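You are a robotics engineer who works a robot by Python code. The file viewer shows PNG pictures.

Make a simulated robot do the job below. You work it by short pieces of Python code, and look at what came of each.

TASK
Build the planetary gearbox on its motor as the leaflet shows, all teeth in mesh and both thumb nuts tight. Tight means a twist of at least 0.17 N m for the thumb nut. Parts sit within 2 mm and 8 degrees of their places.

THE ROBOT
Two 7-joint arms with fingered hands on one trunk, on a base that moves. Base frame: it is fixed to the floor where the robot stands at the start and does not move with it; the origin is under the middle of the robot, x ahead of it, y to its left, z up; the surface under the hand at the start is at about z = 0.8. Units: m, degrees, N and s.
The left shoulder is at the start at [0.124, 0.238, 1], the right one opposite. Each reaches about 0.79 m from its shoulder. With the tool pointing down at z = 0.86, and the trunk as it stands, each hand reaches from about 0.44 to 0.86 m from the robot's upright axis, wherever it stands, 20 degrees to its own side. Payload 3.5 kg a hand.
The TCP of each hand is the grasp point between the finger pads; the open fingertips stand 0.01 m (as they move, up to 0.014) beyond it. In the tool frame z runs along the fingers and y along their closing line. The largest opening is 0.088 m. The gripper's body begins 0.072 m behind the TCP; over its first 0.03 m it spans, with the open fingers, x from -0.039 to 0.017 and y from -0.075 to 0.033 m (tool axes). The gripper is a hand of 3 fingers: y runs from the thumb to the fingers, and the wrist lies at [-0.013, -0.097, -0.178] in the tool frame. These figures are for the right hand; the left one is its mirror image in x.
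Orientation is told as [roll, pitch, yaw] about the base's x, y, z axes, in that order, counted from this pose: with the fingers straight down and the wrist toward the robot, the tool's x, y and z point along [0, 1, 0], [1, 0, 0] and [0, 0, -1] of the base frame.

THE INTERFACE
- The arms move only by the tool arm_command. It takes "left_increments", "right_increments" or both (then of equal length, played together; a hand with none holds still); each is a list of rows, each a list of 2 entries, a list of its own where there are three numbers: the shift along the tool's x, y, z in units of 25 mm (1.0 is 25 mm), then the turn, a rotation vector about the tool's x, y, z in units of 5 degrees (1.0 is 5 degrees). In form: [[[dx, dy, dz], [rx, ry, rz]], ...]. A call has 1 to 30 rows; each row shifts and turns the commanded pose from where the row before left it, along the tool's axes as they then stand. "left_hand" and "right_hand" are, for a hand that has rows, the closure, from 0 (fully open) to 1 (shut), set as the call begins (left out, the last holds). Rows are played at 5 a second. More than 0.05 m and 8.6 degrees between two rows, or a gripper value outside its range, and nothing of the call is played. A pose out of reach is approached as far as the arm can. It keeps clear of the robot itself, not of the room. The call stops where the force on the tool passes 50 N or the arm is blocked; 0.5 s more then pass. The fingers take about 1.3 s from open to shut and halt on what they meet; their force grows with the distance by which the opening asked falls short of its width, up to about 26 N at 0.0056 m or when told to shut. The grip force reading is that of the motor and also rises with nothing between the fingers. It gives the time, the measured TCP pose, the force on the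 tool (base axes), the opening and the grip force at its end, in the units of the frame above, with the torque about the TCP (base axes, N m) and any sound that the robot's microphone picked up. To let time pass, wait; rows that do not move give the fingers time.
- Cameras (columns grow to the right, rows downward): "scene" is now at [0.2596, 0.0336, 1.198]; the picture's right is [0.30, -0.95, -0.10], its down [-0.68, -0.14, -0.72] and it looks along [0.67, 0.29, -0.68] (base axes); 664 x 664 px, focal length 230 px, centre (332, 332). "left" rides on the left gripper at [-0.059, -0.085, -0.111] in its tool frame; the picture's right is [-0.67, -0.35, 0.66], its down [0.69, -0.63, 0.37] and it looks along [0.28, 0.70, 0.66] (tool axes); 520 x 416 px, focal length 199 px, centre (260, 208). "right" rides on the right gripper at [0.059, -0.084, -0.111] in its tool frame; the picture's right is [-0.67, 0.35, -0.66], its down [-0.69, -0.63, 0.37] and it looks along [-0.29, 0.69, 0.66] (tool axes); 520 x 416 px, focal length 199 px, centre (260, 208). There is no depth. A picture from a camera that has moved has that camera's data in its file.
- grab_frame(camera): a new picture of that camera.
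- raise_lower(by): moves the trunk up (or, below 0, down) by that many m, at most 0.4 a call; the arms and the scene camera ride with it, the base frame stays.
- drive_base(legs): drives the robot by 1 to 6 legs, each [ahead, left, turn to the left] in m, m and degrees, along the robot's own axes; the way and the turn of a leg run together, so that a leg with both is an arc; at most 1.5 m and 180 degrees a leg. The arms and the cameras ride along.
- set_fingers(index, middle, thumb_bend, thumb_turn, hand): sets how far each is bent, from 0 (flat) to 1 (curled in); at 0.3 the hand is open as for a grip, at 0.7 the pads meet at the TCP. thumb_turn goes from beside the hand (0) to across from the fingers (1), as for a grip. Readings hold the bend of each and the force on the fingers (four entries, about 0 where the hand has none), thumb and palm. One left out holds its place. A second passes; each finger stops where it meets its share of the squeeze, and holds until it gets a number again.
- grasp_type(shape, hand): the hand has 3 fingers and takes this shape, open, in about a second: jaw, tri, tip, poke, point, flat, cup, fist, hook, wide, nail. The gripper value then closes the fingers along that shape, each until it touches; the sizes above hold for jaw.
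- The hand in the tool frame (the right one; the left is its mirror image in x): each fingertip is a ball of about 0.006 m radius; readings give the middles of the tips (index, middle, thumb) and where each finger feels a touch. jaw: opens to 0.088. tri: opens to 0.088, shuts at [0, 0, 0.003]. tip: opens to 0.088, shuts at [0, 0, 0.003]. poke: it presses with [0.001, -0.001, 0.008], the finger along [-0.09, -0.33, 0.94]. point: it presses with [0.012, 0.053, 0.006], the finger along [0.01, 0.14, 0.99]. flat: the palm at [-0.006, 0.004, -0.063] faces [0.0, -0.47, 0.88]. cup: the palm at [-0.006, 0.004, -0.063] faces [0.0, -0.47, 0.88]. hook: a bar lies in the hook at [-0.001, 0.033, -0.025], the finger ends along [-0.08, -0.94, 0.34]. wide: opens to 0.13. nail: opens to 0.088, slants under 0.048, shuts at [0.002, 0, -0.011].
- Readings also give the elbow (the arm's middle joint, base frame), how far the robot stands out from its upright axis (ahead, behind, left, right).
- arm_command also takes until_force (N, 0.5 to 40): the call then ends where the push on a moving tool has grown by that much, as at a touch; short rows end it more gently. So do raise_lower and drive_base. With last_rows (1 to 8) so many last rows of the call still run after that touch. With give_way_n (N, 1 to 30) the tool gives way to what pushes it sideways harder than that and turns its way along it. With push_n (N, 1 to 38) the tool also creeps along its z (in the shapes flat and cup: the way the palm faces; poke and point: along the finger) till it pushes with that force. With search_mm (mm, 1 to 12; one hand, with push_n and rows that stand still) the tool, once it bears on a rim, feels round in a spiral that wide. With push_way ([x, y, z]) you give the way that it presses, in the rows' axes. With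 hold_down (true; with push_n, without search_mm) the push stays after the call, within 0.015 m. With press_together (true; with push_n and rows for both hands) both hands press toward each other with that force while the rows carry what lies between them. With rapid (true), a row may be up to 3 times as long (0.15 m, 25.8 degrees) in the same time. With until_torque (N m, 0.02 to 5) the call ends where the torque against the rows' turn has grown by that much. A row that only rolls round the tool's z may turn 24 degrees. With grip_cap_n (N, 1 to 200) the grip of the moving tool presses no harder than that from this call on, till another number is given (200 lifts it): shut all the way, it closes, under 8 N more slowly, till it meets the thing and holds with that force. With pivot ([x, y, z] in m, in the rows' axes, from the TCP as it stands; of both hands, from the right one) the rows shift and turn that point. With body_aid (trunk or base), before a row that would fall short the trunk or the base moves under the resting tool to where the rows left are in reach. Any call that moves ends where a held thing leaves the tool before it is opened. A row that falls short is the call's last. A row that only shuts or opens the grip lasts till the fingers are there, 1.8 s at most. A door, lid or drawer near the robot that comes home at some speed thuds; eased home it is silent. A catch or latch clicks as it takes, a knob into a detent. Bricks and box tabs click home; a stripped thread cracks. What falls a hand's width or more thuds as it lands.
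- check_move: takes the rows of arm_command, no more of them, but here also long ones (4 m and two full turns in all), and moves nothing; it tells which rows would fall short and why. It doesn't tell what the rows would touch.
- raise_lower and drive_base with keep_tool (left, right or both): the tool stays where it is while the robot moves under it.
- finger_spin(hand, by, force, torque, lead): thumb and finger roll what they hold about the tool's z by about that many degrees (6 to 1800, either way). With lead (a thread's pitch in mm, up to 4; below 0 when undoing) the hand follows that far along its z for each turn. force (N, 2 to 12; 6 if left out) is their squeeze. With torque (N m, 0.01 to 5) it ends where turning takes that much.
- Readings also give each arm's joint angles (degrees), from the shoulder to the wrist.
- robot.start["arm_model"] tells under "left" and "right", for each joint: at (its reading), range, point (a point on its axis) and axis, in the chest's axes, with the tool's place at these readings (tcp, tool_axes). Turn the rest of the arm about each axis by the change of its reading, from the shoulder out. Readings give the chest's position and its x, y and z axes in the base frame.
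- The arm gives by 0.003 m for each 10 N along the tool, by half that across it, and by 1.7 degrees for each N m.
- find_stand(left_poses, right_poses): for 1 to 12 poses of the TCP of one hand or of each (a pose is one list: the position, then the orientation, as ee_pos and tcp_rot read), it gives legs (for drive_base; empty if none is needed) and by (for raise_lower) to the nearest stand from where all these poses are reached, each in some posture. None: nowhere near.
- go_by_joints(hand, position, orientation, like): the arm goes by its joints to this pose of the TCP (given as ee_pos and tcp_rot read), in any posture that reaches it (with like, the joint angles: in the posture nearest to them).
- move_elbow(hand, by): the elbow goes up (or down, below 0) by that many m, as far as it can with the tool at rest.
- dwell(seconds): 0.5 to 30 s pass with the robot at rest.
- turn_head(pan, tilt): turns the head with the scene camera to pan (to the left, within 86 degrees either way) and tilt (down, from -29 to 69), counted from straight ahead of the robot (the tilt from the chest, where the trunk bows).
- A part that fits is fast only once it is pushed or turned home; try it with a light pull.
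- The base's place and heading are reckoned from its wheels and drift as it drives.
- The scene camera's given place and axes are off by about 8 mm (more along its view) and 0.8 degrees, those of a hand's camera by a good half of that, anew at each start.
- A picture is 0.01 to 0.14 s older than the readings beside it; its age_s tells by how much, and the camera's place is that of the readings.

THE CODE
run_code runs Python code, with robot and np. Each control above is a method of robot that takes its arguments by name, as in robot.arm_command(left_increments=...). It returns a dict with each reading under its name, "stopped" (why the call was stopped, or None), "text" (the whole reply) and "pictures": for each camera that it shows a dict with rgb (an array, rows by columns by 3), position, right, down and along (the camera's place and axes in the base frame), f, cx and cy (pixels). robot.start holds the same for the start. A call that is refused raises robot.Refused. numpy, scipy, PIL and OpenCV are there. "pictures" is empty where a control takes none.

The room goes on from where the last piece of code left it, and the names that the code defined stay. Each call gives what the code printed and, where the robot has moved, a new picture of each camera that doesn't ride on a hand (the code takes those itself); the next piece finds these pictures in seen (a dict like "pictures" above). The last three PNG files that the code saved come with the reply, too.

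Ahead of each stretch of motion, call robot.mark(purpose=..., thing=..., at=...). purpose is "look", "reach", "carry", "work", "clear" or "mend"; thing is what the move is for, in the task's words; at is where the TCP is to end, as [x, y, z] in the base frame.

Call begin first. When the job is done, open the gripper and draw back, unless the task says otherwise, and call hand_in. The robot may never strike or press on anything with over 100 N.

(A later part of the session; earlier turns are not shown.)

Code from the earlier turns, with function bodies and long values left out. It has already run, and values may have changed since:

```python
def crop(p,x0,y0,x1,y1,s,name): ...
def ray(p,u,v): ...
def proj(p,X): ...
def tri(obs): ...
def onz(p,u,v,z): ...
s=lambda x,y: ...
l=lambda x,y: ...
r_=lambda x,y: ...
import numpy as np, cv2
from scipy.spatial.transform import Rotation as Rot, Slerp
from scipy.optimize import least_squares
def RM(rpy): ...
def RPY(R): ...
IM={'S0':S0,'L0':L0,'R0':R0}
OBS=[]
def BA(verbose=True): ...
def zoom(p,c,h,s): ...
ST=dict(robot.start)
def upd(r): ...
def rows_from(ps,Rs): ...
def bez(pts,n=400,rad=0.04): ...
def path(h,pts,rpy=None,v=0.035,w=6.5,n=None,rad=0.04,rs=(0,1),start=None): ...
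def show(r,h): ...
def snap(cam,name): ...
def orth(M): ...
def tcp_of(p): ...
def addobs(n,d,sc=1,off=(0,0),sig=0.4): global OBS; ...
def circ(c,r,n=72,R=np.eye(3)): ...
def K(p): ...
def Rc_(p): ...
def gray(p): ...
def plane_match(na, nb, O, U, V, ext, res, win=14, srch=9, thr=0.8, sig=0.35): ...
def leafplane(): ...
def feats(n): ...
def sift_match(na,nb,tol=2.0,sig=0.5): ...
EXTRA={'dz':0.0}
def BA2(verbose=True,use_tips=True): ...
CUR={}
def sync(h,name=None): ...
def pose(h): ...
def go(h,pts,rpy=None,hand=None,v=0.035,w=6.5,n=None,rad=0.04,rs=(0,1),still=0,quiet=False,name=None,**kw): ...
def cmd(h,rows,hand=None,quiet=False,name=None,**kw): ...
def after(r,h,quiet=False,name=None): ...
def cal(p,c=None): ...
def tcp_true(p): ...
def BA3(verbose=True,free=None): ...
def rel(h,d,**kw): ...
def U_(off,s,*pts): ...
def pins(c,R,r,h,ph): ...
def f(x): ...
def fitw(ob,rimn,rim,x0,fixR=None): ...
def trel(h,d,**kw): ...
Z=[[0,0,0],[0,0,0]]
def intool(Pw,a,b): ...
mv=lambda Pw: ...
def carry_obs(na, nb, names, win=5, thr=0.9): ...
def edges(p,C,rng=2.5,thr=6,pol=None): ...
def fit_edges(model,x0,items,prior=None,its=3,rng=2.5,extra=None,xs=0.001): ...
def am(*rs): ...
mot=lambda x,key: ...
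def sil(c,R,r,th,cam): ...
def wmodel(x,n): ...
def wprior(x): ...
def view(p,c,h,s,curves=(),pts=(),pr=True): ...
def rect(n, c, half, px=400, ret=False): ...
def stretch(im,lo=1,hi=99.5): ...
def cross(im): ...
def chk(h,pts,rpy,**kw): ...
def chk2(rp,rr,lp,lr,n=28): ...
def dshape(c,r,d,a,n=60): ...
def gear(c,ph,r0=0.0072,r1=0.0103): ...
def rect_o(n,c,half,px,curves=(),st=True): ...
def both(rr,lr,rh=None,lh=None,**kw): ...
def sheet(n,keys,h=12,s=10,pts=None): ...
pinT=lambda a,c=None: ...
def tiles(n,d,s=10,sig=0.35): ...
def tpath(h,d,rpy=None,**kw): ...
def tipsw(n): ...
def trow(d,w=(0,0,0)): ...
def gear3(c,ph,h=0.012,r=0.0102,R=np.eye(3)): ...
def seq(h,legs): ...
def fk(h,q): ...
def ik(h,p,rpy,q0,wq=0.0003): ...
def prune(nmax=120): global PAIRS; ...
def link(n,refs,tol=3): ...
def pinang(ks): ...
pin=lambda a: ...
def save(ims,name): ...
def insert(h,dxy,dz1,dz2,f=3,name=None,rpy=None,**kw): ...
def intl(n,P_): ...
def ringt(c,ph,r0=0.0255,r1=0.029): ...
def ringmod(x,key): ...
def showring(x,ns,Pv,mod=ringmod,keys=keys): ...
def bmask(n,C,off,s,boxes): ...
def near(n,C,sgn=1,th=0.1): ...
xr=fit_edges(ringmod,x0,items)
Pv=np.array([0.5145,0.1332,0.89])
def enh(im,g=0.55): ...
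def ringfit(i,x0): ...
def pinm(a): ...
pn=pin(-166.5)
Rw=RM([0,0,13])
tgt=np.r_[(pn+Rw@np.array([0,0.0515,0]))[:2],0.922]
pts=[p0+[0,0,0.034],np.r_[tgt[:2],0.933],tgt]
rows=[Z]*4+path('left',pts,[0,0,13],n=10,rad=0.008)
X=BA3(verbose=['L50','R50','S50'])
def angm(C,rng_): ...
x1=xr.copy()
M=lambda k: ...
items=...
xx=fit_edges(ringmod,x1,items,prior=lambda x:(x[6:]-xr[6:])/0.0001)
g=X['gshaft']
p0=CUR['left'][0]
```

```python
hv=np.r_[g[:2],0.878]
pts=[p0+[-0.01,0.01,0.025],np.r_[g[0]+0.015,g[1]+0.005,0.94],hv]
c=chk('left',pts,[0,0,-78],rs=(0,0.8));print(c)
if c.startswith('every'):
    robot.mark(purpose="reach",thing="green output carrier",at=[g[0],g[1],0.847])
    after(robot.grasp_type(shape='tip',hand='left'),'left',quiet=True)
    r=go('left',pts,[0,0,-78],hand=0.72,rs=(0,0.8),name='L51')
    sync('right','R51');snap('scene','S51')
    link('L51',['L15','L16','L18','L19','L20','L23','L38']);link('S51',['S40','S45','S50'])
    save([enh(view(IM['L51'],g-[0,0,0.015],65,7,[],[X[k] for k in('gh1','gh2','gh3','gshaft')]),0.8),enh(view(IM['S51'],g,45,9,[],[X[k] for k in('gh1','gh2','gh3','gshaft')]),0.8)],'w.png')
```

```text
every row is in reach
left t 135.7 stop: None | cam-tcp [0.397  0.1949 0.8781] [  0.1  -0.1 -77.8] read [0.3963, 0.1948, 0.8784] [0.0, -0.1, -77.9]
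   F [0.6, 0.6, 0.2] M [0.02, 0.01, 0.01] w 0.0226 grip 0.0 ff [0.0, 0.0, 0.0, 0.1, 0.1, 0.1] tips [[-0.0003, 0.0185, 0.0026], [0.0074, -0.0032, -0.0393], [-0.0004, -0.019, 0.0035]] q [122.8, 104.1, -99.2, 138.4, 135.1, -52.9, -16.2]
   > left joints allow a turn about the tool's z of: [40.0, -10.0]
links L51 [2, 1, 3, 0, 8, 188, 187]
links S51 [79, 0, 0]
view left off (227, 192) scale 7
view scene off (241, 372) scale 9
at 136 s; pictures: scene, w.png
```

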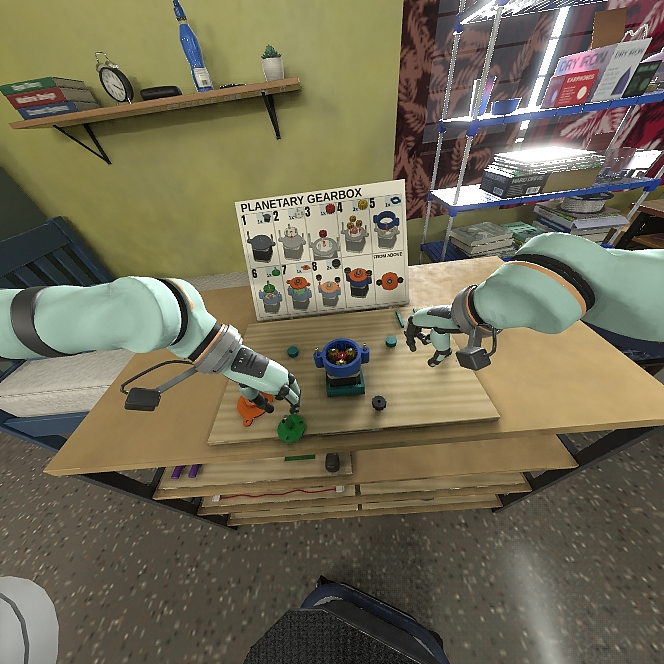

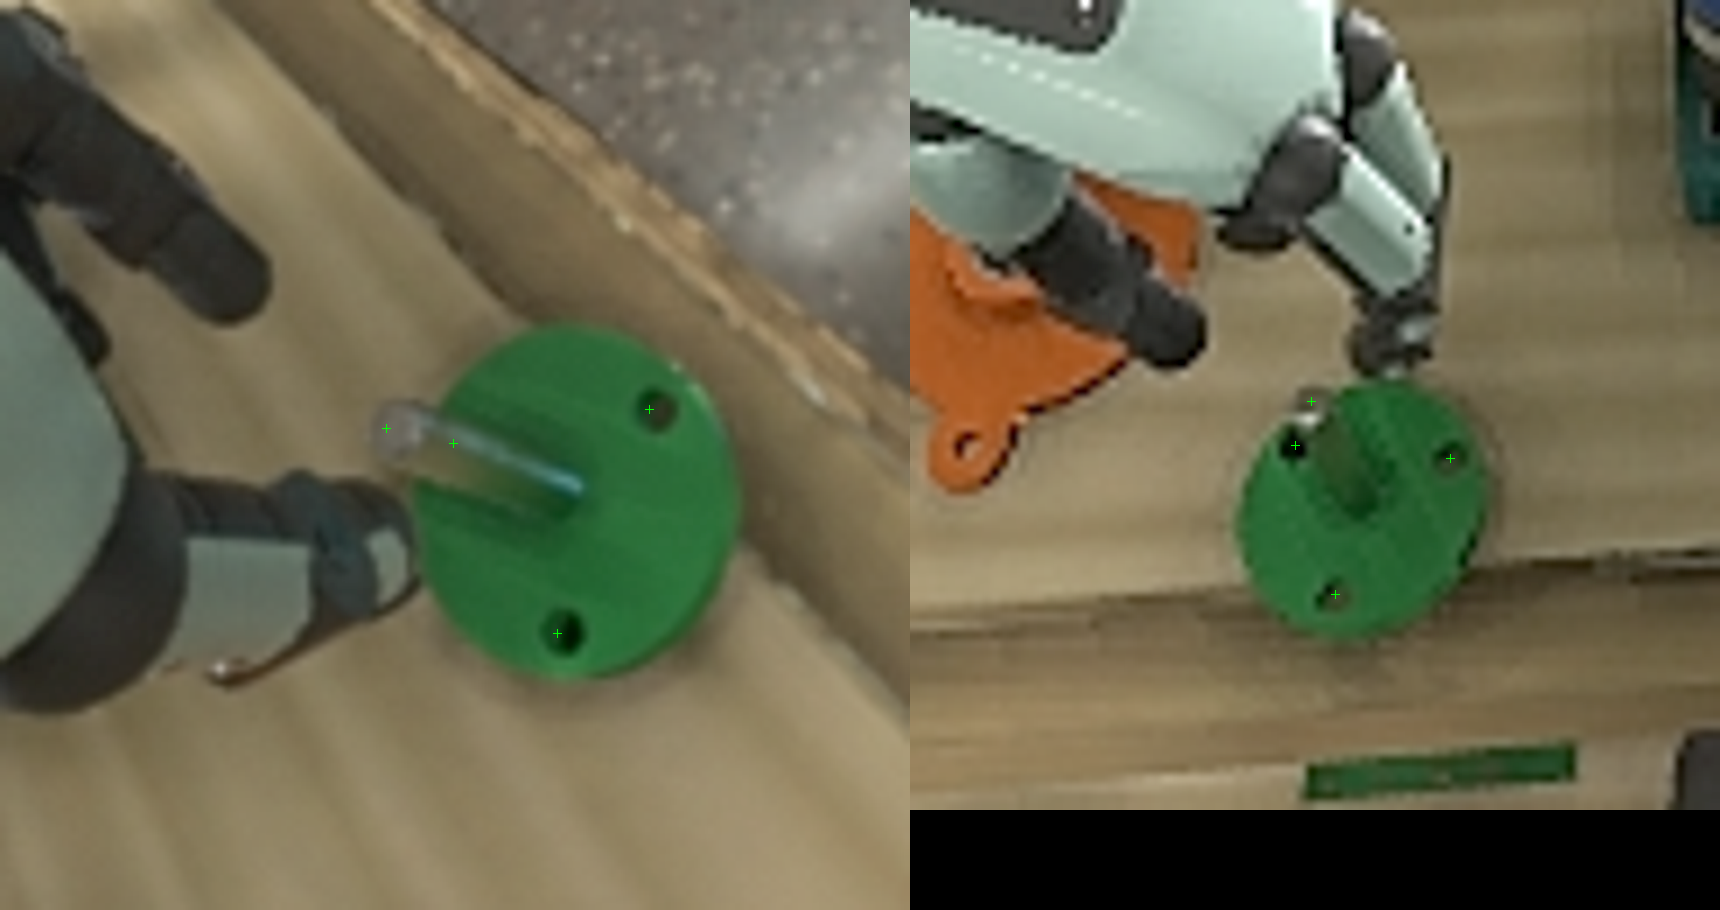

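```python
addobs('L51',{'gshaft':(396,430),'gh2':(656,409),'gh3':(564,632)},7,(227,192),0.35)
addobs('S51',{'gshaft':(398,403),'gh1':(541,458),'gh2':(423,595),'gh3':(383,445)},9,(241,372),0.5)
X=BA3(verbose=['L51','S51'])
for k in ('gshaft','gh1','gh2','gh3','u1','u2','u3'): print(k,X[k],np.round(intl('L51',X[k])*1000,1))
gc=(X['gh1']+X['gh2']+X['gh3'])/3;print(gc,intl('L51',gc))
print([np.degrees(np.arctan2(*(X[k]-gc)[[1,0]])).round(1) for k in('gh1','gh2','gh3')])
uc=(X['u1']+X['u2']+X['u3'])/3;print(uc,[np.degrees(np.arctan2(*(X[k]-uc)[[1,0]])).round(1) for k in('u1','u2','u3')])
print([(a,b,np.round(c,1)) for a,b,c in EXTRA['res'] if a in('L51','S51')])
tw=tipsw('L51')
cv=[circ(X['gshaft'],0.004,20),circ(gc,0.004,20),circ(gc,0.024,60)]
save([enh(view(IM['L51'],g-[0,0,0.005],50,10,cv,tw),0.8),enh(view(IM['S51'],g,30,16,cv,tw),0.8)],'w.png')
```

```text
scene [ 2.7 -2.   4.4] [ 0.2  -0.77 -0.42] sd [0.7 0.9 0.8] [0.07 0.08 0.06]
left [-1.4 -0.7 -0.8] [ 0.5   0.4  -0.29] sd [0.6 0.4 0.7] [0.06 0.05 0.06]
right [4.2 0.4 4.5] [ 0.16 -0.25  0.39] sd [0.6 0.4 0.6] [0.06 0.05 0.06]
dz -0.0002 named rms 0.35956425959054633 pairs 11756 0.2050030256789853 tips [-0.3 -0.5  0.2  0.  -0.1 -0.3  0.2  0.7  0.3  0.3 -0.7 -0.8 -0.6  0.8  0.3 -0.  -1.1 -0.4 -1.  -1.6]
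  L51 [0.4 0.1 1.9] [ 0.04  0.03 -0.07] [0.3973 0.195  0.8799]
  S51 [-0.2 -0.2 -0. ] [-0.   -0.05 -0.02] 
gshaft [0.3969 0.1935 0.8557] [-0.7  1.3 24.2]
gh1 [0.4085 0.1803 0.817 ] [ 7.9 16.6 62.9]
gh2 [0.379  0.1899 0.8181] [-19.    1.   61.8]
gh3 [0.4026 0.2107 0.8176] [  8.4 -14.3  62.3]
u1 [0.5187 0.1498 0.8925] [109.2  69.8 -12.4]
u2 [0.5266 0.12   0.8929] [110.7 100.6 -12.8]
u3 [0.4969 0.1279 0.893 ] [ 83.3  86.6 -12.9]
[0.3967 0.1936 0.8176] [-0.0009  0.0011  0.0623]
[np.float64(-48.4), np.float64(-168.2), np.float64(70.9)]
[0.5141 0.1325 0.8928] [np.float64(75.0), np.float64(-45.0), np.float64(-164.8)]
[('L51', 'gshaft', array([ 0.1, -0.1])), ('L51', 'gh2', array([0., 0.])), ('L51', 'gh3', array([ 0.2, -0.1])), ('S51', 'gshaft', array([ 0.2, -0.2])), ('S51', 'gh1', array([-0.3,  0.1])), ('S51', 'gh2', array([ 0. , -0.1])), ('S51', 'gh3', array([0.1, 0. ]))]
view left off (237, 205) scale 10
view scene off (255, 387) scale 16
RESIZED 0.9183673469387755
at 136 s; pictures: w.png
```

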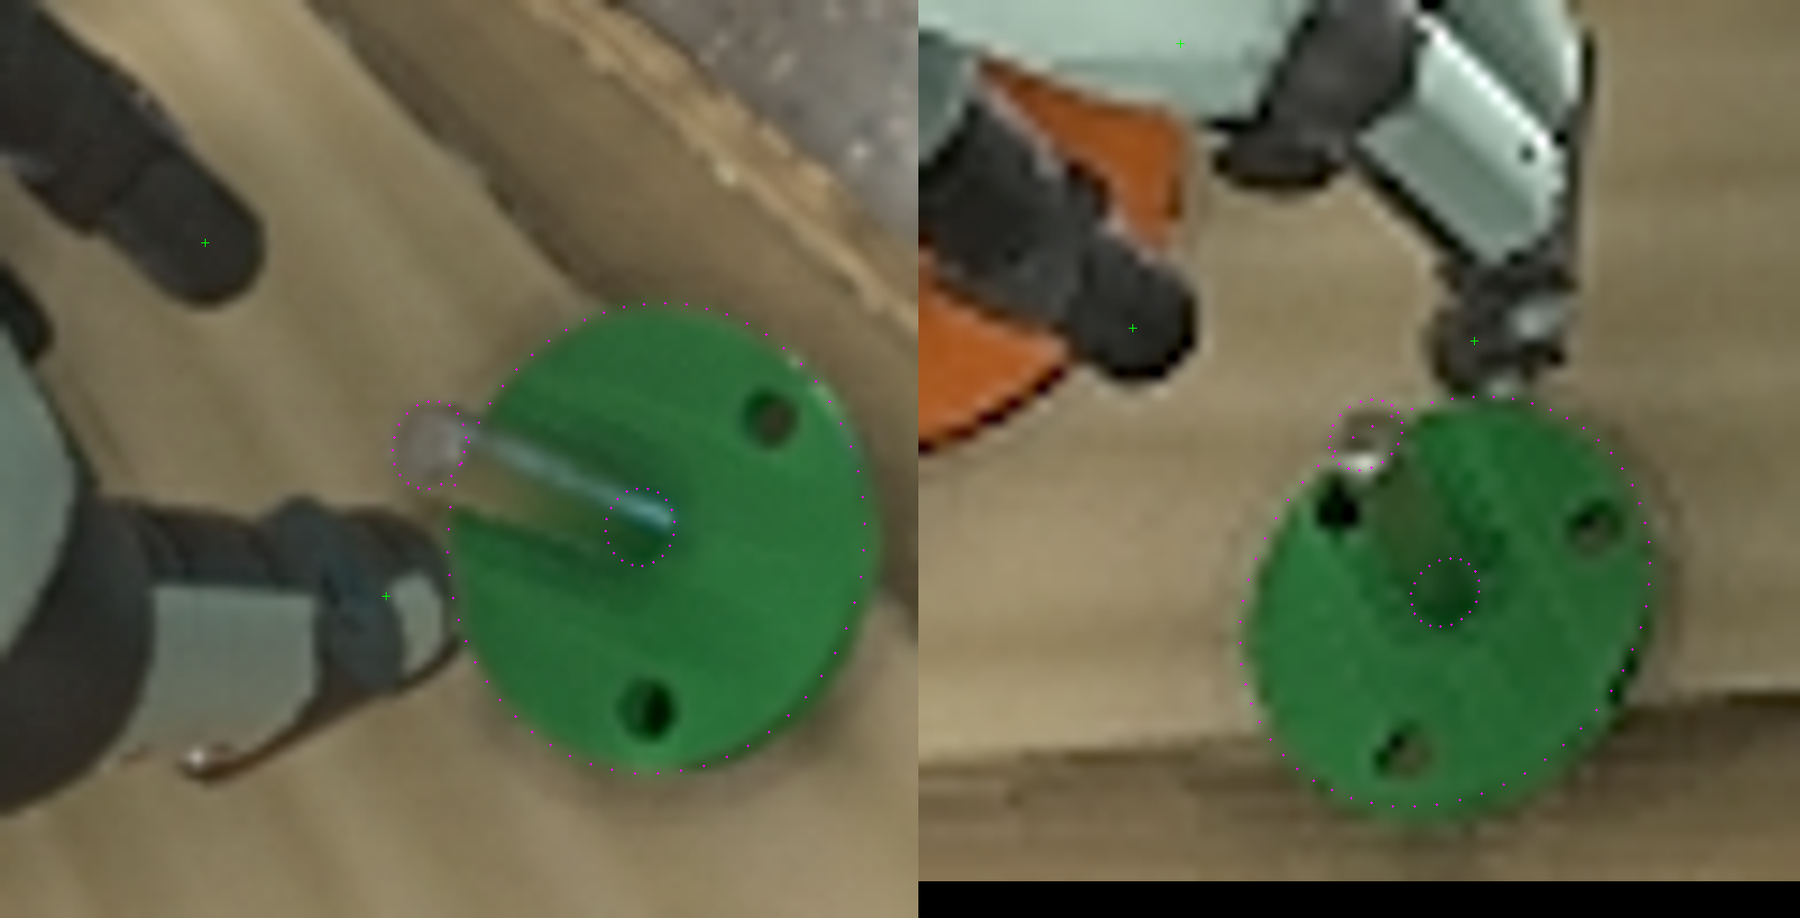

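```python
r=trel('left',[-0.0005,0.0013,0.033],n=6,name='L52')
snap('scene','S52')
link('L52',['L51','L23','L38'])
tw=tipsw('L52')
save([enh(view(IM['L52'],g-[0,0,0.015],55,9,cv,tw),0.8),enh(view(IM['S52'],g,25,16,cv,tw),0.8)],'w.png')
```

```text
left t 137.1 stop: None | cam-tcp [0.3951 0.1936 0.8435] [ -0.   -0.  -77.9] read [0.3954, 0.1936, 0.8447] [0.0, -0.1, -77.9]
   F [0.0, 0.0, 0.8] M [0.0, 0.02, 0.01] w 0.0226 grip 0.2 ff [0.0, 0.0, 0.0, 0.1, 0.0, 0.0] tips [[-0.0003, 0.0185, 0.0026], [0.0074, -0.0032, -0.0393], [-0.0004, -0.019, 0.0035]] q [125.2, 102.4, -109.5, 139.6, 127.6, -45.5, -18.7]
   > left joints allow a turn about the tool's z of: [60.0, -10.0]
links L52 [315, 156, 160]
view left off (211, 195) scale 9
view scene off (260, 391) scale 16
at 137 s; pictures: scene, w.png
```

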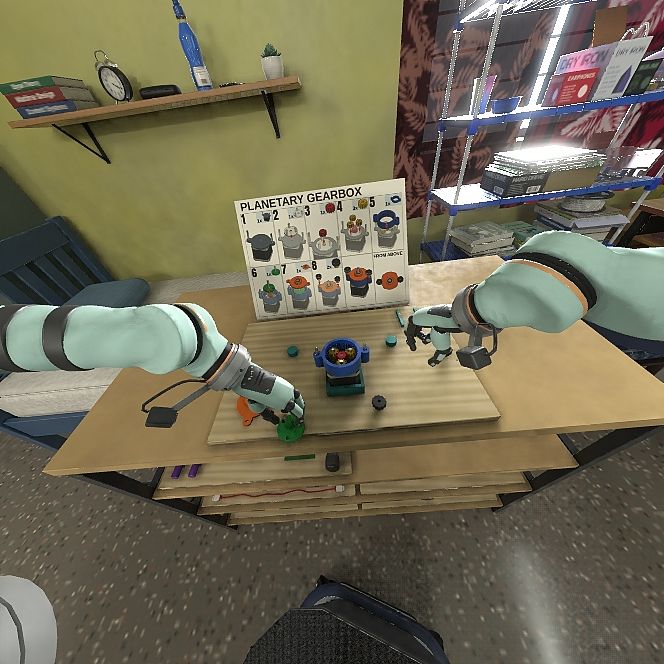

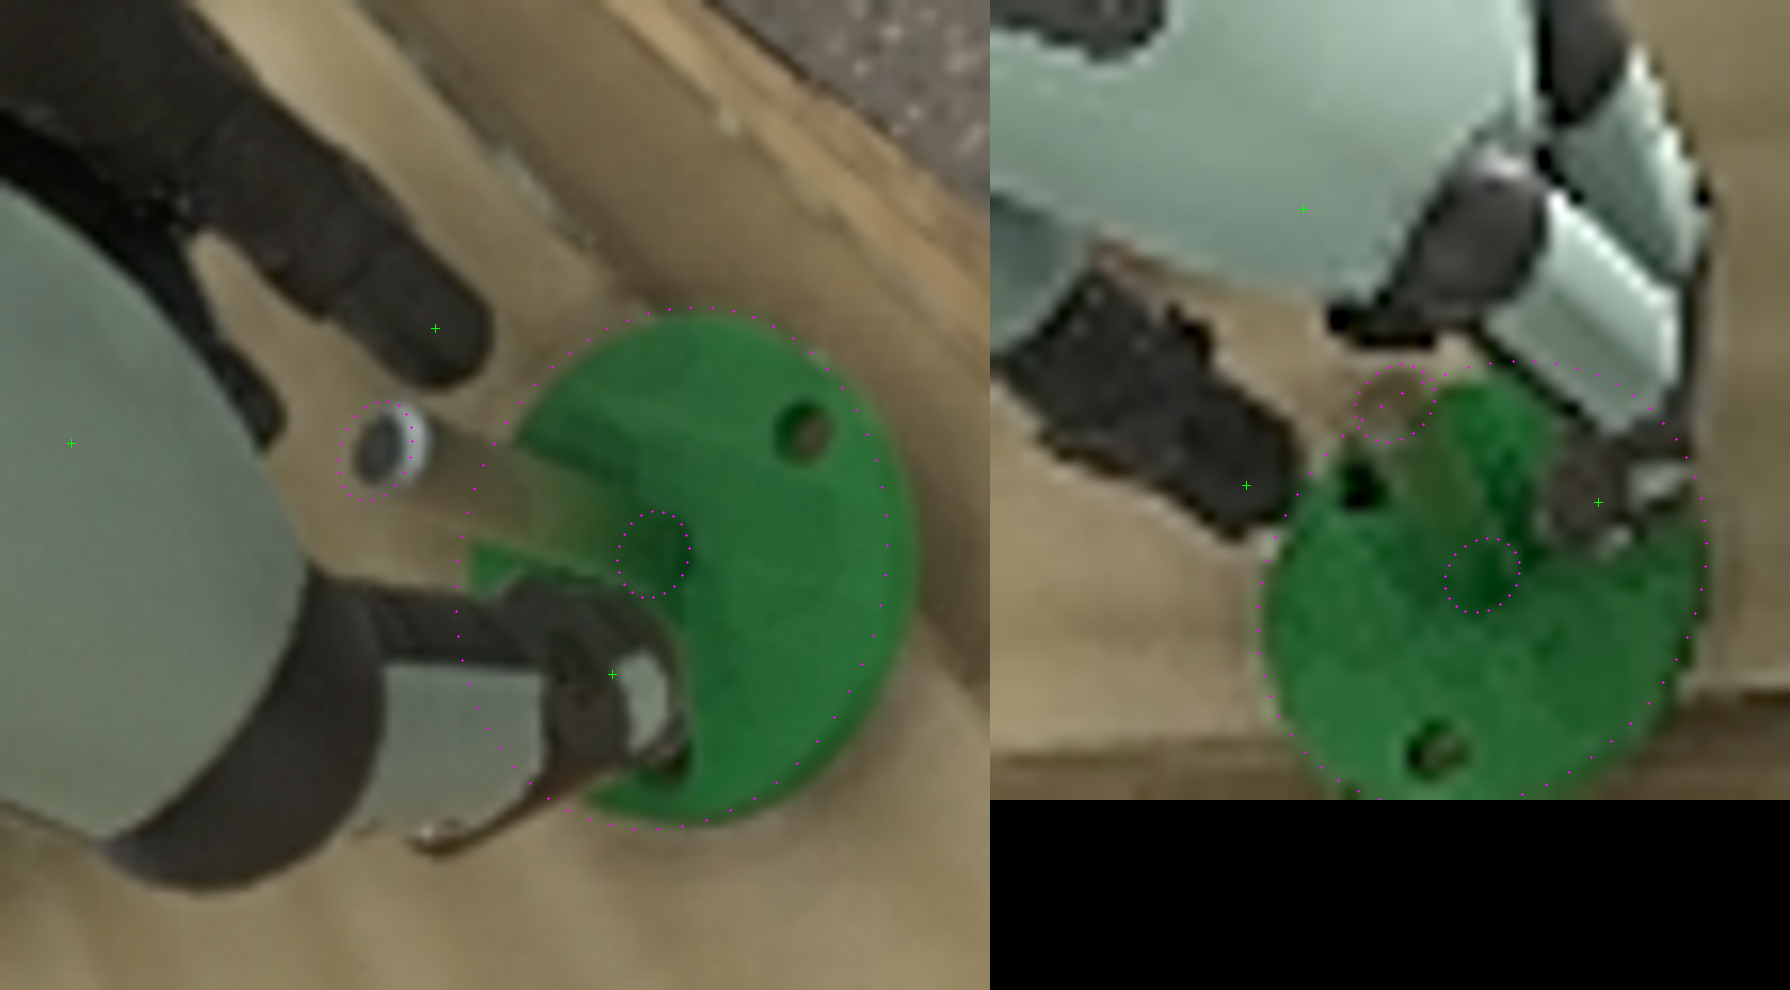

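```python
addobs('L52',{'gshaft':(380,450),'gh2':(803,432)},9,(211,195),0.35)
link('S52',['S40','S45'])
X=BA3(verbose=['L51','L52'])
for k in ('gshaft','gh1','gh2','gh3'): print(k,X[k],np.round(intl('L52',X[k])*1000,1))
gc=(X['gh1']+X['gh2']+X['gh3'])/3;print(gc,intl('L52',gc))
```

```text
links S52 [379, 11]
scene [ 2.8 -2.   4.4] [ 0.2  -0.78 -0.43] sd [0.6 0.9 0.8] [0.07 0.08 0.06]
left [-1.3 -0.7 -0.9] [ 0.5   0.38 -0.29] sd [0.6 0.4 0.6] [0.06 0.05 0.06]
right [4.2 0.4 4.4] [ 0.16 -0.25  0.39] sd [0.6 0.4 0.6] [0.06 0.05 0.06]
dz -0.0002 named rms 0.35990093375103654 pairs 12247 0.20655734826473882 tips [-0.3 -0.5  0.2  0.  -0.1 -0.3  0.2  0.7  0.3  0.3 -0.7 -0.8 -0.6  0.8  0.4 -0.  -1.1 -0.4 -0.9 -1.7]
  L51 [ 0.5 -0.   1.7] [ 0.05  0.03 -0.08] [0.3974 0.1949 0.8798]
  L52 [-0.3  0.4  1. ] [-0.1  -0.04  0.02] [0.3949 0.1938 0.8447]
gshaft [0.3969 0.1935 0.8559] [  1.8   0.8 -11.2]
gh1 [0.4085 0.1803 0.817 ] [10.4 16.  27.7]
gh2 [0.3789 0.1898 0.8175] [-16.5   0.4  27.2]
gh3 [0.4025 0.2107 0.8177] [ 11.  -14.9  27. ]
[0.3967 0.1936 0.8174] [0.0016 0.0005 0.0273]
at 137 s; pictures: none, as the robot has not moved
```

```python
rows=[trow([0.001,0.0004,0])]*2+[Z]*5
r=cmd('left',rows,hand=1.0,grip_cap_n=7,name='L53')
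snap('scene','S53');link('L53',['L51','L52','L23'])
tw=tipsw('L53')
save([enh(view(IM['L53'],g-[0,0,0.015],55,9,cv,tw),0.8),enh(view(IM['S53'],g,25,16,cv,tw),0.8)],'w.png')
```

```text
left t 138.8 stop: None | cam-tcp [0.3957 0.1943 0.8452] [  0.   -0.1 -77.8] read [0.398, 0.1938, 0.845] [0.0, -0.1, -77.9]
   F [0.1, -0.3, -0.8] M [-0.01, -0.01, 0.0] w 0.0021 grip 2.8 ff [3.0, 0.1, 0.1, 0.0, 3.0, 0.1] tips [[-0.0013, 0.0079, 0.0037], [0.0069, -0.0022, -0.0445], [0.0001, -0.0085, 0.003]] q [125.2, 102.0, -109.4, 139.1, 127.9, -45.5, -18.8]
   > left_mean force: [0.18, -0.08, 0.41]
   > left_touch: [[-0.0022, 0.0046, 0.0036], -, [-0.0015, -0.0028, 0.0037]]
   > right_mean force: [0.04, 0.0, -0.02]
   > left joints allow a turn about the tool's z of: [60.0, -10.0]
links L53 [363, 0, 165]
view left off (213, 194) scale 9
view scene off (260, 391) scale 16
at 139 s; pictures: scene, w.png
```

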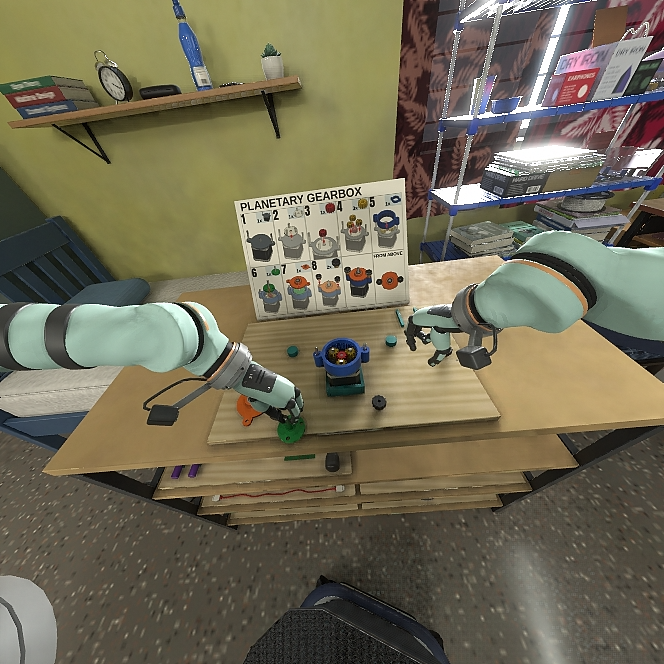

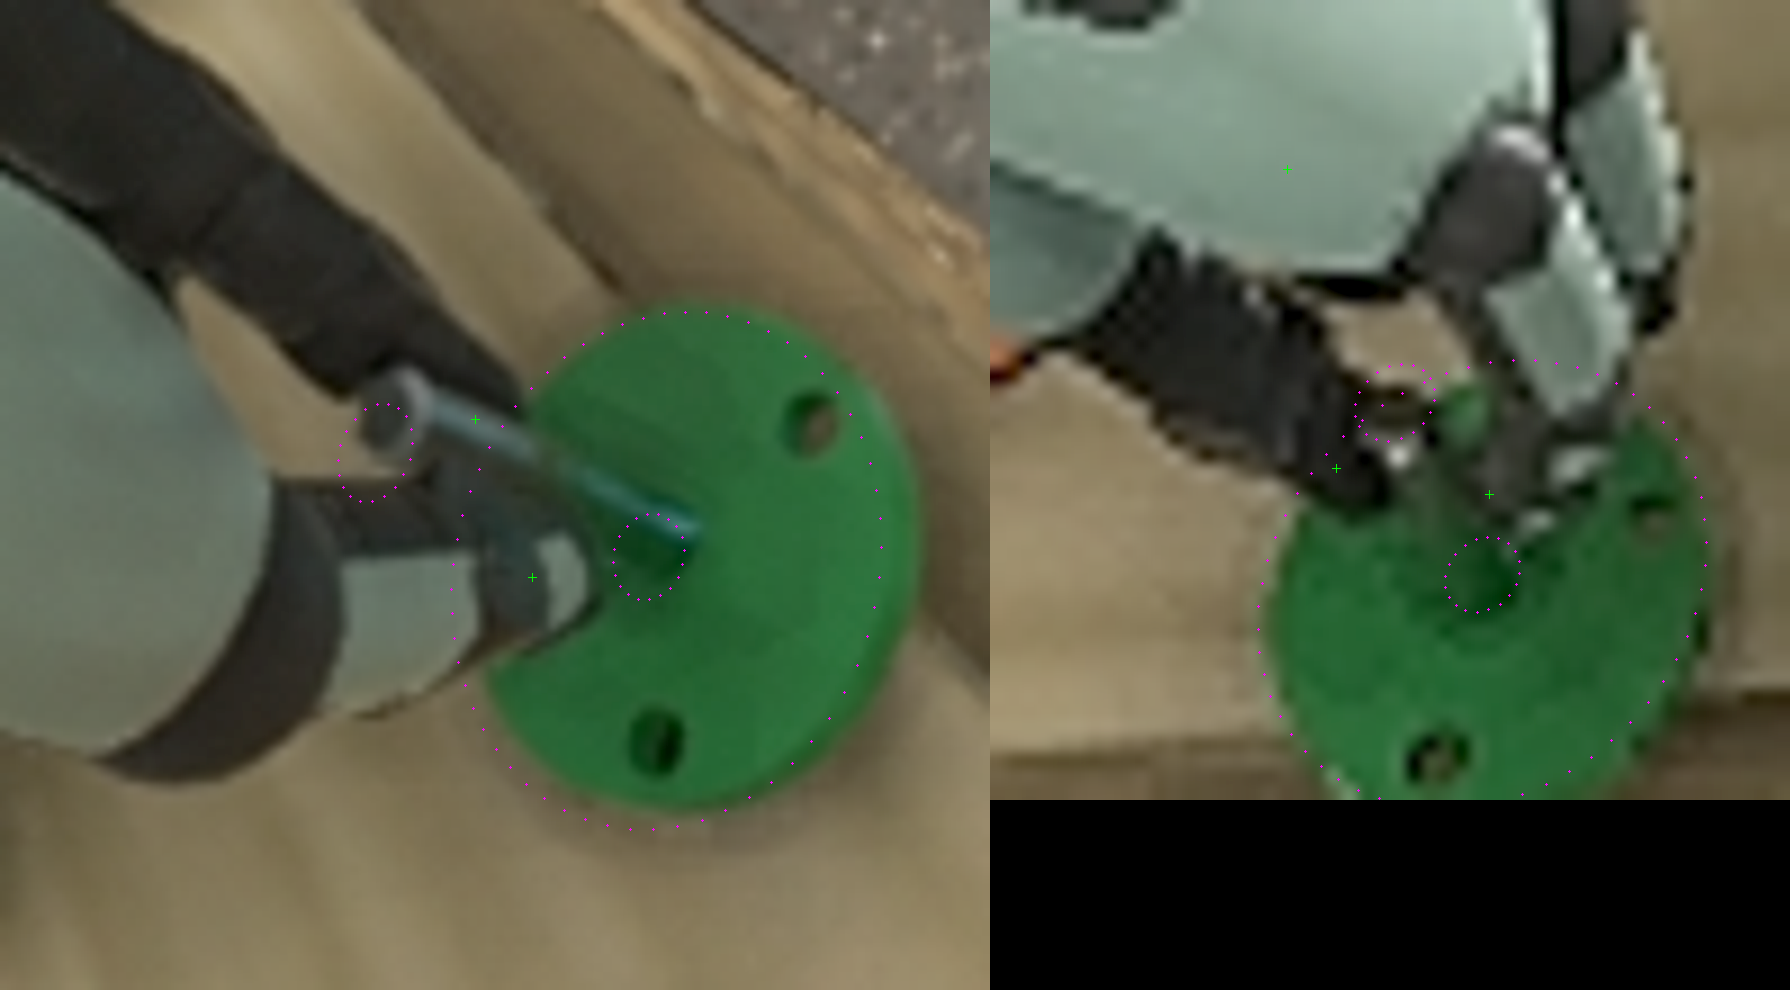

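```python
r=cmd('left',[Z]*3,name='L54')
snap('scene','S54');link('L54',['L51','L52','L23']);link('S54',['S40','S45'])
tw=tipsw('L54')
save([enh(view(IM['L54'],g-[0,0,0.015],50,9,cv,tw),0.8),enh(view(IM['S54'],g-[0,0,0.02],25,18,cv,tw),0.8)],'w.png')
```

```text
left t 139.5 stop: None | cam-tcp [0.3958 0.1943 0.8452] [  0.   -0.1 -77.8] read [0.3981, 0.1938, 0.8451] [0.0, -0.1, -77.9]
   F [0.0, 0.2, -0.5] M [0.01, -0.01, 0.0] w 0.0033 grip 3.5 ff [3.2, 0.0, 0.0, 0.1, 3.1, 0.0] tips [[-0.001, 0.0076, 0.0027], [0.0065, -0.0031, -0.0459], [0.0001, -0.0085, 0.003]] q [125.3, 102.0, -109.4, 139.1, 127.9, -45.5, -18.8]
   > left_mean force: [0.39, -0.02, 0.12]
   > left_touch: [[-0.0019, 0.0038, 0.003], -, [-0.0014, -0.005, 0.0031]]
   > right_mean force: [0.09, -0.01, -0.05]
   > left joints allow a turn about the tool's z of: [60.0, -10.0]
links L54 [343, 0, 164]
links S54 [374, 7]
view left off (218, 199) scale 9
view scene off (263, 397) scale 18
at 140 s; pictures: scene, w.png
```

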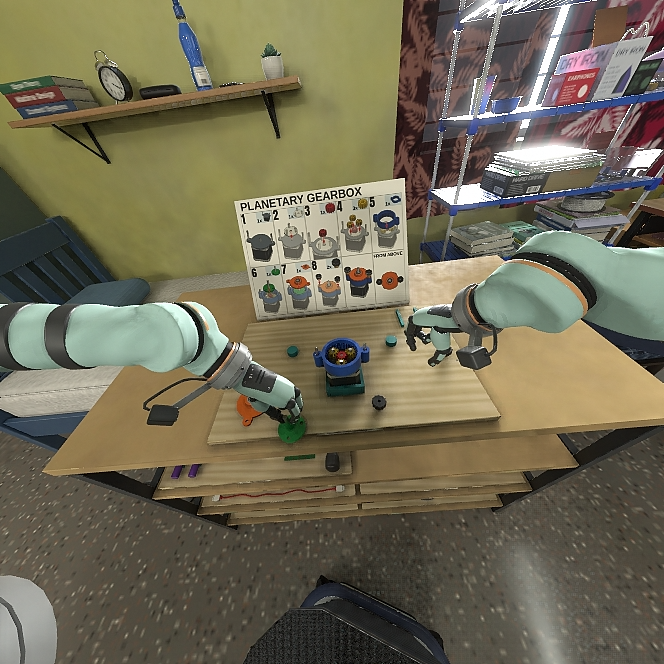

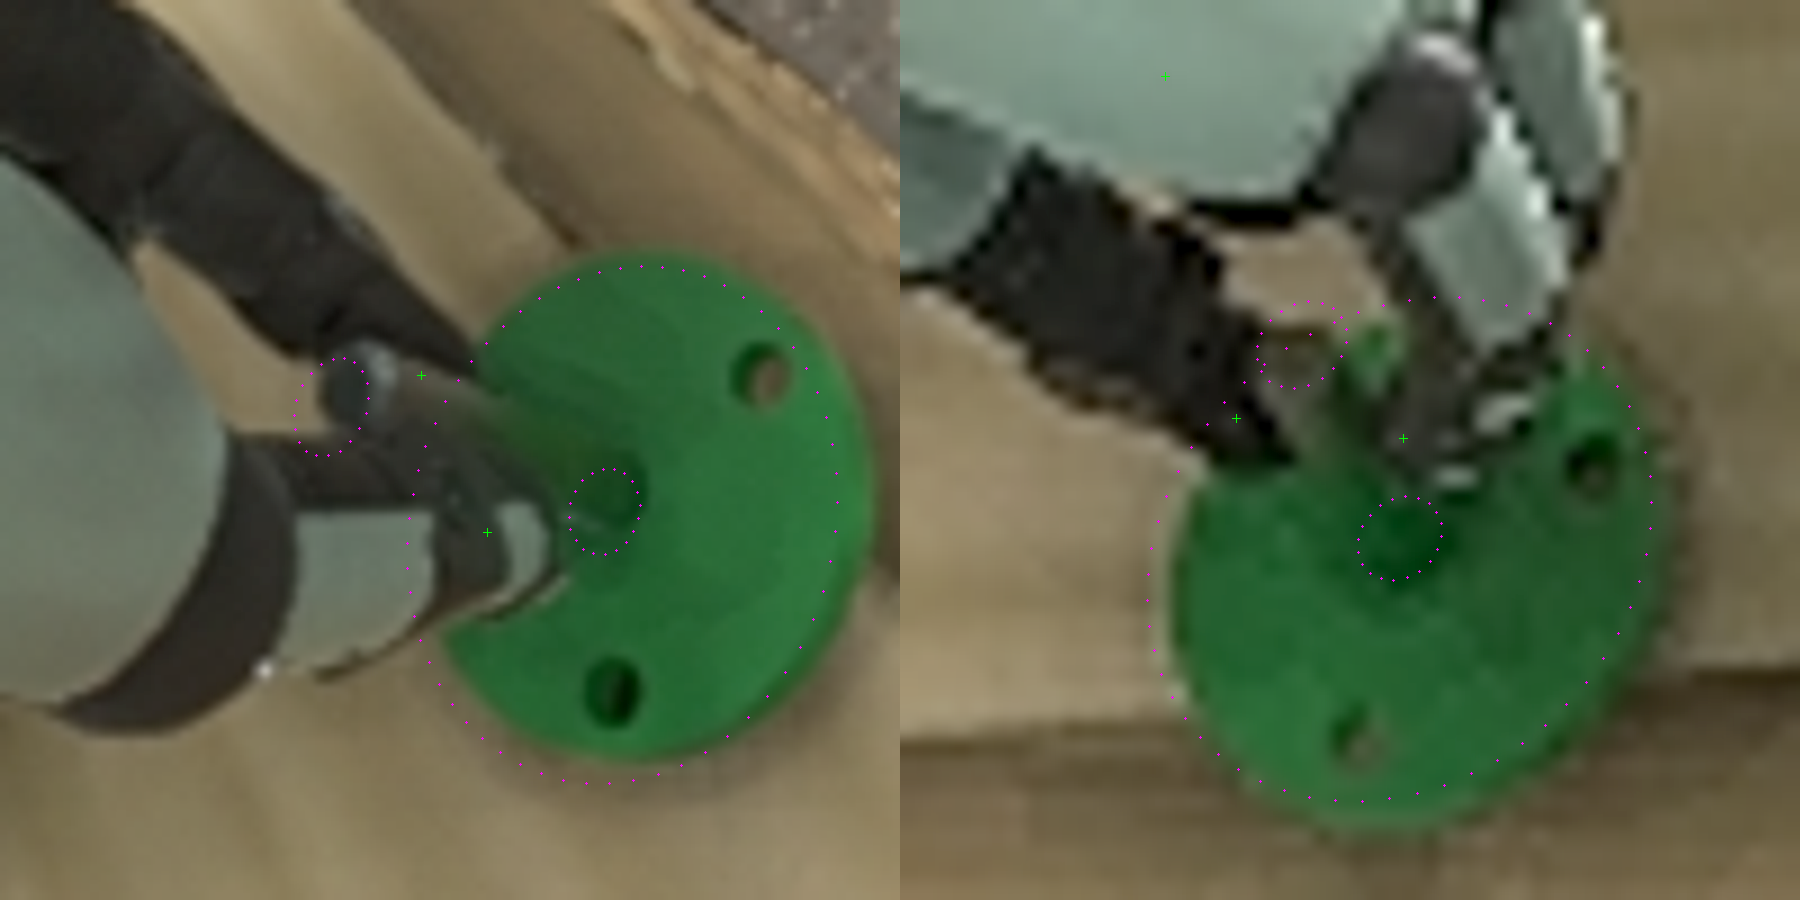

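```python
X=BA3(verbose=['L54'])
def Rg_(x): return Rot.from_rotvec([x[3]/0.03,x[4]/0.03,0]).as_matrix()@Rot.from_euler('z',x[5]/0.018).as_matrix()
def gmod(x,key):
    c=x[:3];R=Rg_(x)
    if key=='to': return circ(c,x[6],72,R)
    if key=='bo': return circ(c-R[:,2]*x[7],x[6],72,R)
    if key=='st': return circ(c+R[:,2]*0.0384,0.003,24,R)
    if key=='sb': return circ(c,0.004,24,R)
    a=np.radians(120*int(key[1]));return circ(c+R@np.array([np.cos(a),np.sin(a),0])*0.018,x[8],24,R)
def gpt(x,k): return gmod(x,k).mean(0)
def gfit(x0,obs,items,prior):
    # point fit first, then edges
    def fp(x): return np.concatenate([(proj(cal(IM[n]),gpt(x,k))-uv)/sg for n,k,uv,sg in obs])
    x=least_squares(lambda x:np.r_[fp(x),prior(x)],x0,x_scale=.001).x
    if items: x=fit_edges(gmod,x,[(n,k,m(gmod(x,k)) if callable(m) else m,None) for n,k,m in items],prior=lambda x:np.r_[fp(x),prior(x)],rng=1.5)
    print('res',np.round(fp(x),1));return x
def uv_(p,s,o): return np.array(o)+np.array(p,float)/s
xg0=np.r_[gc,0,0,np.radians(-48.5)*0.018,0.0245,0.005,0.0032]
obs=[('L51','h1',uv_((564,632),7,(227,192)),.3),('L51','h2',uv_((656,409),7,(227,192)),.3),('L51','st',uv_((396,430),7,(227,192)),.3),
('S51','h0',uv_((541,458),9,(241,372)),.5),('S51','h2',uv_((423,595),9,(241,372)),.5),('S51','st',uv_((398,403),9,(241,372)),.5),
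('L52','h2',uv_((803,432),9,(211,195)),.3),('L52','st',uv_((380,450),9,(211,195)),.3)]
items=[('L51','to',lambda C:~near('L51',C,1,-0.3)),('L51','bo',lambda C:near('L51',C,1,0.3)),('L52','bo',lambda C:near('L52',C,1,0.3)),('L51','h1',None),('L51','h2',None),('L52','h2',None)]
xg=gfit(xg0,obs,items,lambda x:np.r_[x[3:5]/0.0002]);print(np.round(xg,4),np.degrees(xg[5]/0.018))
prg=lambda x:(x[6:]-xg[6:])/0.00005
obs=[('L54','h1',uv_((613,690),9,(218,199)),.3),('L54','h2',uv_((761,375),9,(218,199)),.3),('L54','st',uv_((345,390),9,(218,199)),.4),
('S54','h0',uv_((692,462),18,(263,397)),.4),('S54','h2',uv_((463,737),18,(263,397)),.4),('S54','st',uv_((395,360),18,(263,397)),.6)]
items=[('L54','bo',lambda C:near('L54',C,1,0.4)),('L54','to',lambda C:angm(C,[(-130,-50)])),('L54','h1',None),('L54','h2',None)]
x4=gfit(xg,obs,items,prg)
def grep_(x,n):
    pt_,Rt=tcp_true(IM[n]);ax=Rg_(x)[:,2];c=x[:3];t=(0.003-(Rt.T@(c-pt_))[2])/(Rt.T@ax)[2]
    print('centre',np.round(c,4),'tilt',np.round(np.degrees(x[3:5]/0.03),1),'yaw',round(np.degrees(x[5]/0.018),1),'| tool: plate',np.round(Rt.T@(c-pt_)*1000,1),'at tips',np.round(Rt.T@(c+ax*t-pt_)*1000,1))
grep_(x4,'L54')
gk=['to','bo','st','sb','h0','h1','h2']
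save([enh(view(IM[n],x4[:3]+[0,0,0.012],h,s,[gmod(x4,k) for k in gk],tipsw('L54')),0.8) for n,h,s in (('L54',45,10),('S54',25,18))],'w.png')
```

```text
scene [ 2.8 -2.   4.2] [ 0.19 -0.79 -0.43] sd [0.6 0.9 0.8] [0.07 0.08 0.06]
left [-1.4 -0.7 -0.9] [ 0.51  0.39 -0.29] sd [0.6 0.4 0.6] [0.06 0.05 0.05]
right [4.1 0.4 4.4] [ 0.16 -0.26  0.39] sd [0.6 0.4 0.6] [0.06 0.05 0.06]
dz -0.0001 named rms 0.3600493033004636 pairs 12854 0.2084161600674183 tips [-0.2 -0.4  0.2  0.  -0.1 -0.3  0.2  0.7  0.3  0.3 -0.7 -0.8 -0.6  0.8  0.4 -0.  -1.1 -0.4 -0.8 -1.8]
  L54 [ 0.6 -0.  -0.2] [-0.01  0.   -0.06] [0.3964 0.1942 0.8449]
   L51 to n 25 med -0.12 mad 0.12
   L51 bo n 27 med 0.18 mad 0.19
   L52 bo n 29 med -0.02 mad 0.17
   L51 h1 n 7 med -0.05 mad 0.26
   L51 h2 n 3 med 0.76 mad 0.76
   L52 h2 n 4 med -0.02 mad 0.42
res [ 0.2 -0.6  0.   1.1 -0.6 -0.  -0.2 -0.2  0.4 -0.3  0.5 -0.7 -2.3  1.   0.1  0.8]
[ 0.3968  0.1935  0.8173 -0.      0.0001 -0.0153  0.0235  0.0055 -3.5516] -48.75426646552314
   L54 bo n 27 med -0.12 mad 0.19
   L54 to n 15 med -0.02 mad 0.12
   L54 h1 n 5 med -0.64 mad 0.64
   L54 h2 n 5 med 0.32 mad 0.4
res [ 0.1  0.4 -1.5 -0.2  0.4  0.1 -0.2  1.5 -1.2  1.2  0.4 -0.2]
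centre [0.3958 0.1921 0.8171] tilt [-1.2 -0.3] yaw -50.2 | tool: plate [-1.   1.9 27.8] at tips [-1.   1.4  3. ]
view left off (233, 205) scale 10
view scene off (265, 399) scale 18
at 140 s; pictures: w.png
```

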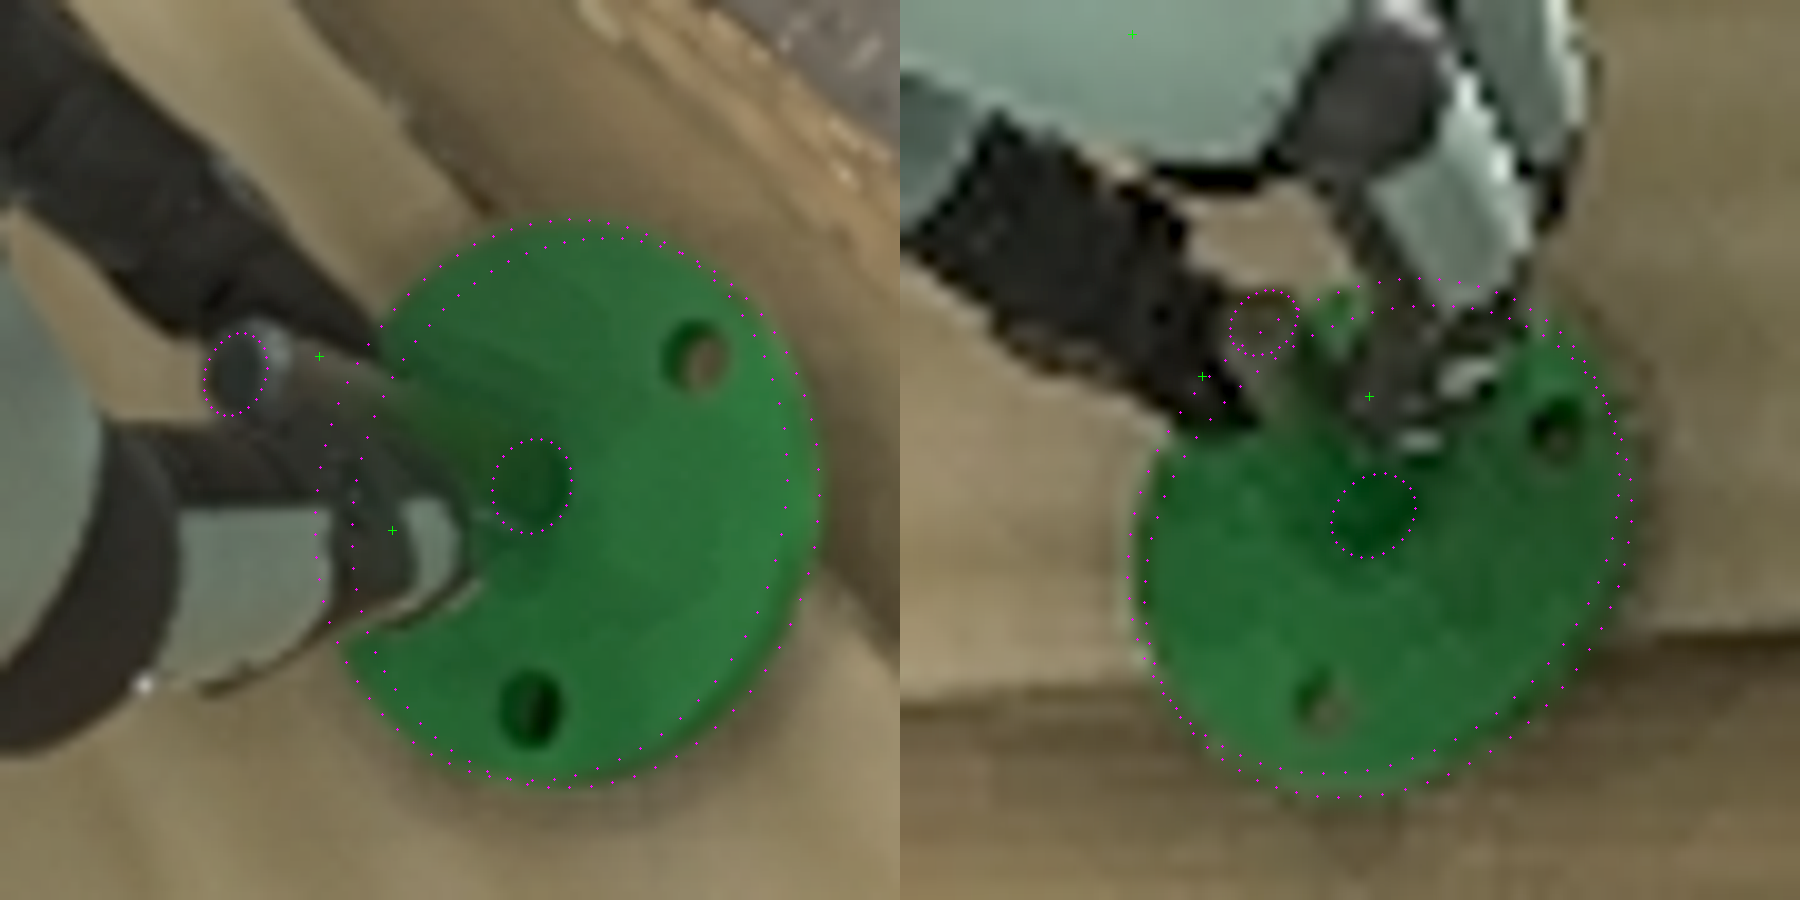

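```python
xg[8]=0.0032;x4[8]=0.0032
robot.mark(purpose="carry",thing="green output carrier",at=[0.514,0.133,0.93])
r=rel('left',[0.002,0,0.016],n=4,name='L55')
snap('scene','S55')
a=view(IM['L54'],(278,250),45,10);b=view(IM['L55'],(278,250),45,10)
save([enh(a,0.8),enh(b,0.8)],'w.png')
```

```text
left t 140.6 stop: None | cam-tcp [0.4003 0.1938 0.8606] [  0.   -0.  -77.8] read [0.3997, 0.194, 0.8618] [0.0, -0.1, -77.9]
   F [-0.3, 0.6, -0.1] M [0.04, 0.02, 0.0] w 0.0033 grip 3.0 ff [3.2, 0.0, 0.0, 0.1, 3.2, 0.1] tips [[-0.001, 0.0076, 0.0027], [0.0065, -0.0031, -0.0459], [0.0001, -0.0085, 0.003]] q [126.9, 102.6, -107.6, 138.3, 131.7, -48.8, -18.2]
   > left_touch: [[-0.0018, 0.0039, 0.0024], -, [-0.0006, -0.0034, 0.0031]]
   > left joints allow a turn about the tool's z of: [50.0, -10.0]
view left off (233, 205) scale 10
view left off (233, 205) scale 10
at 141 s; pictures: scene, w.png
```

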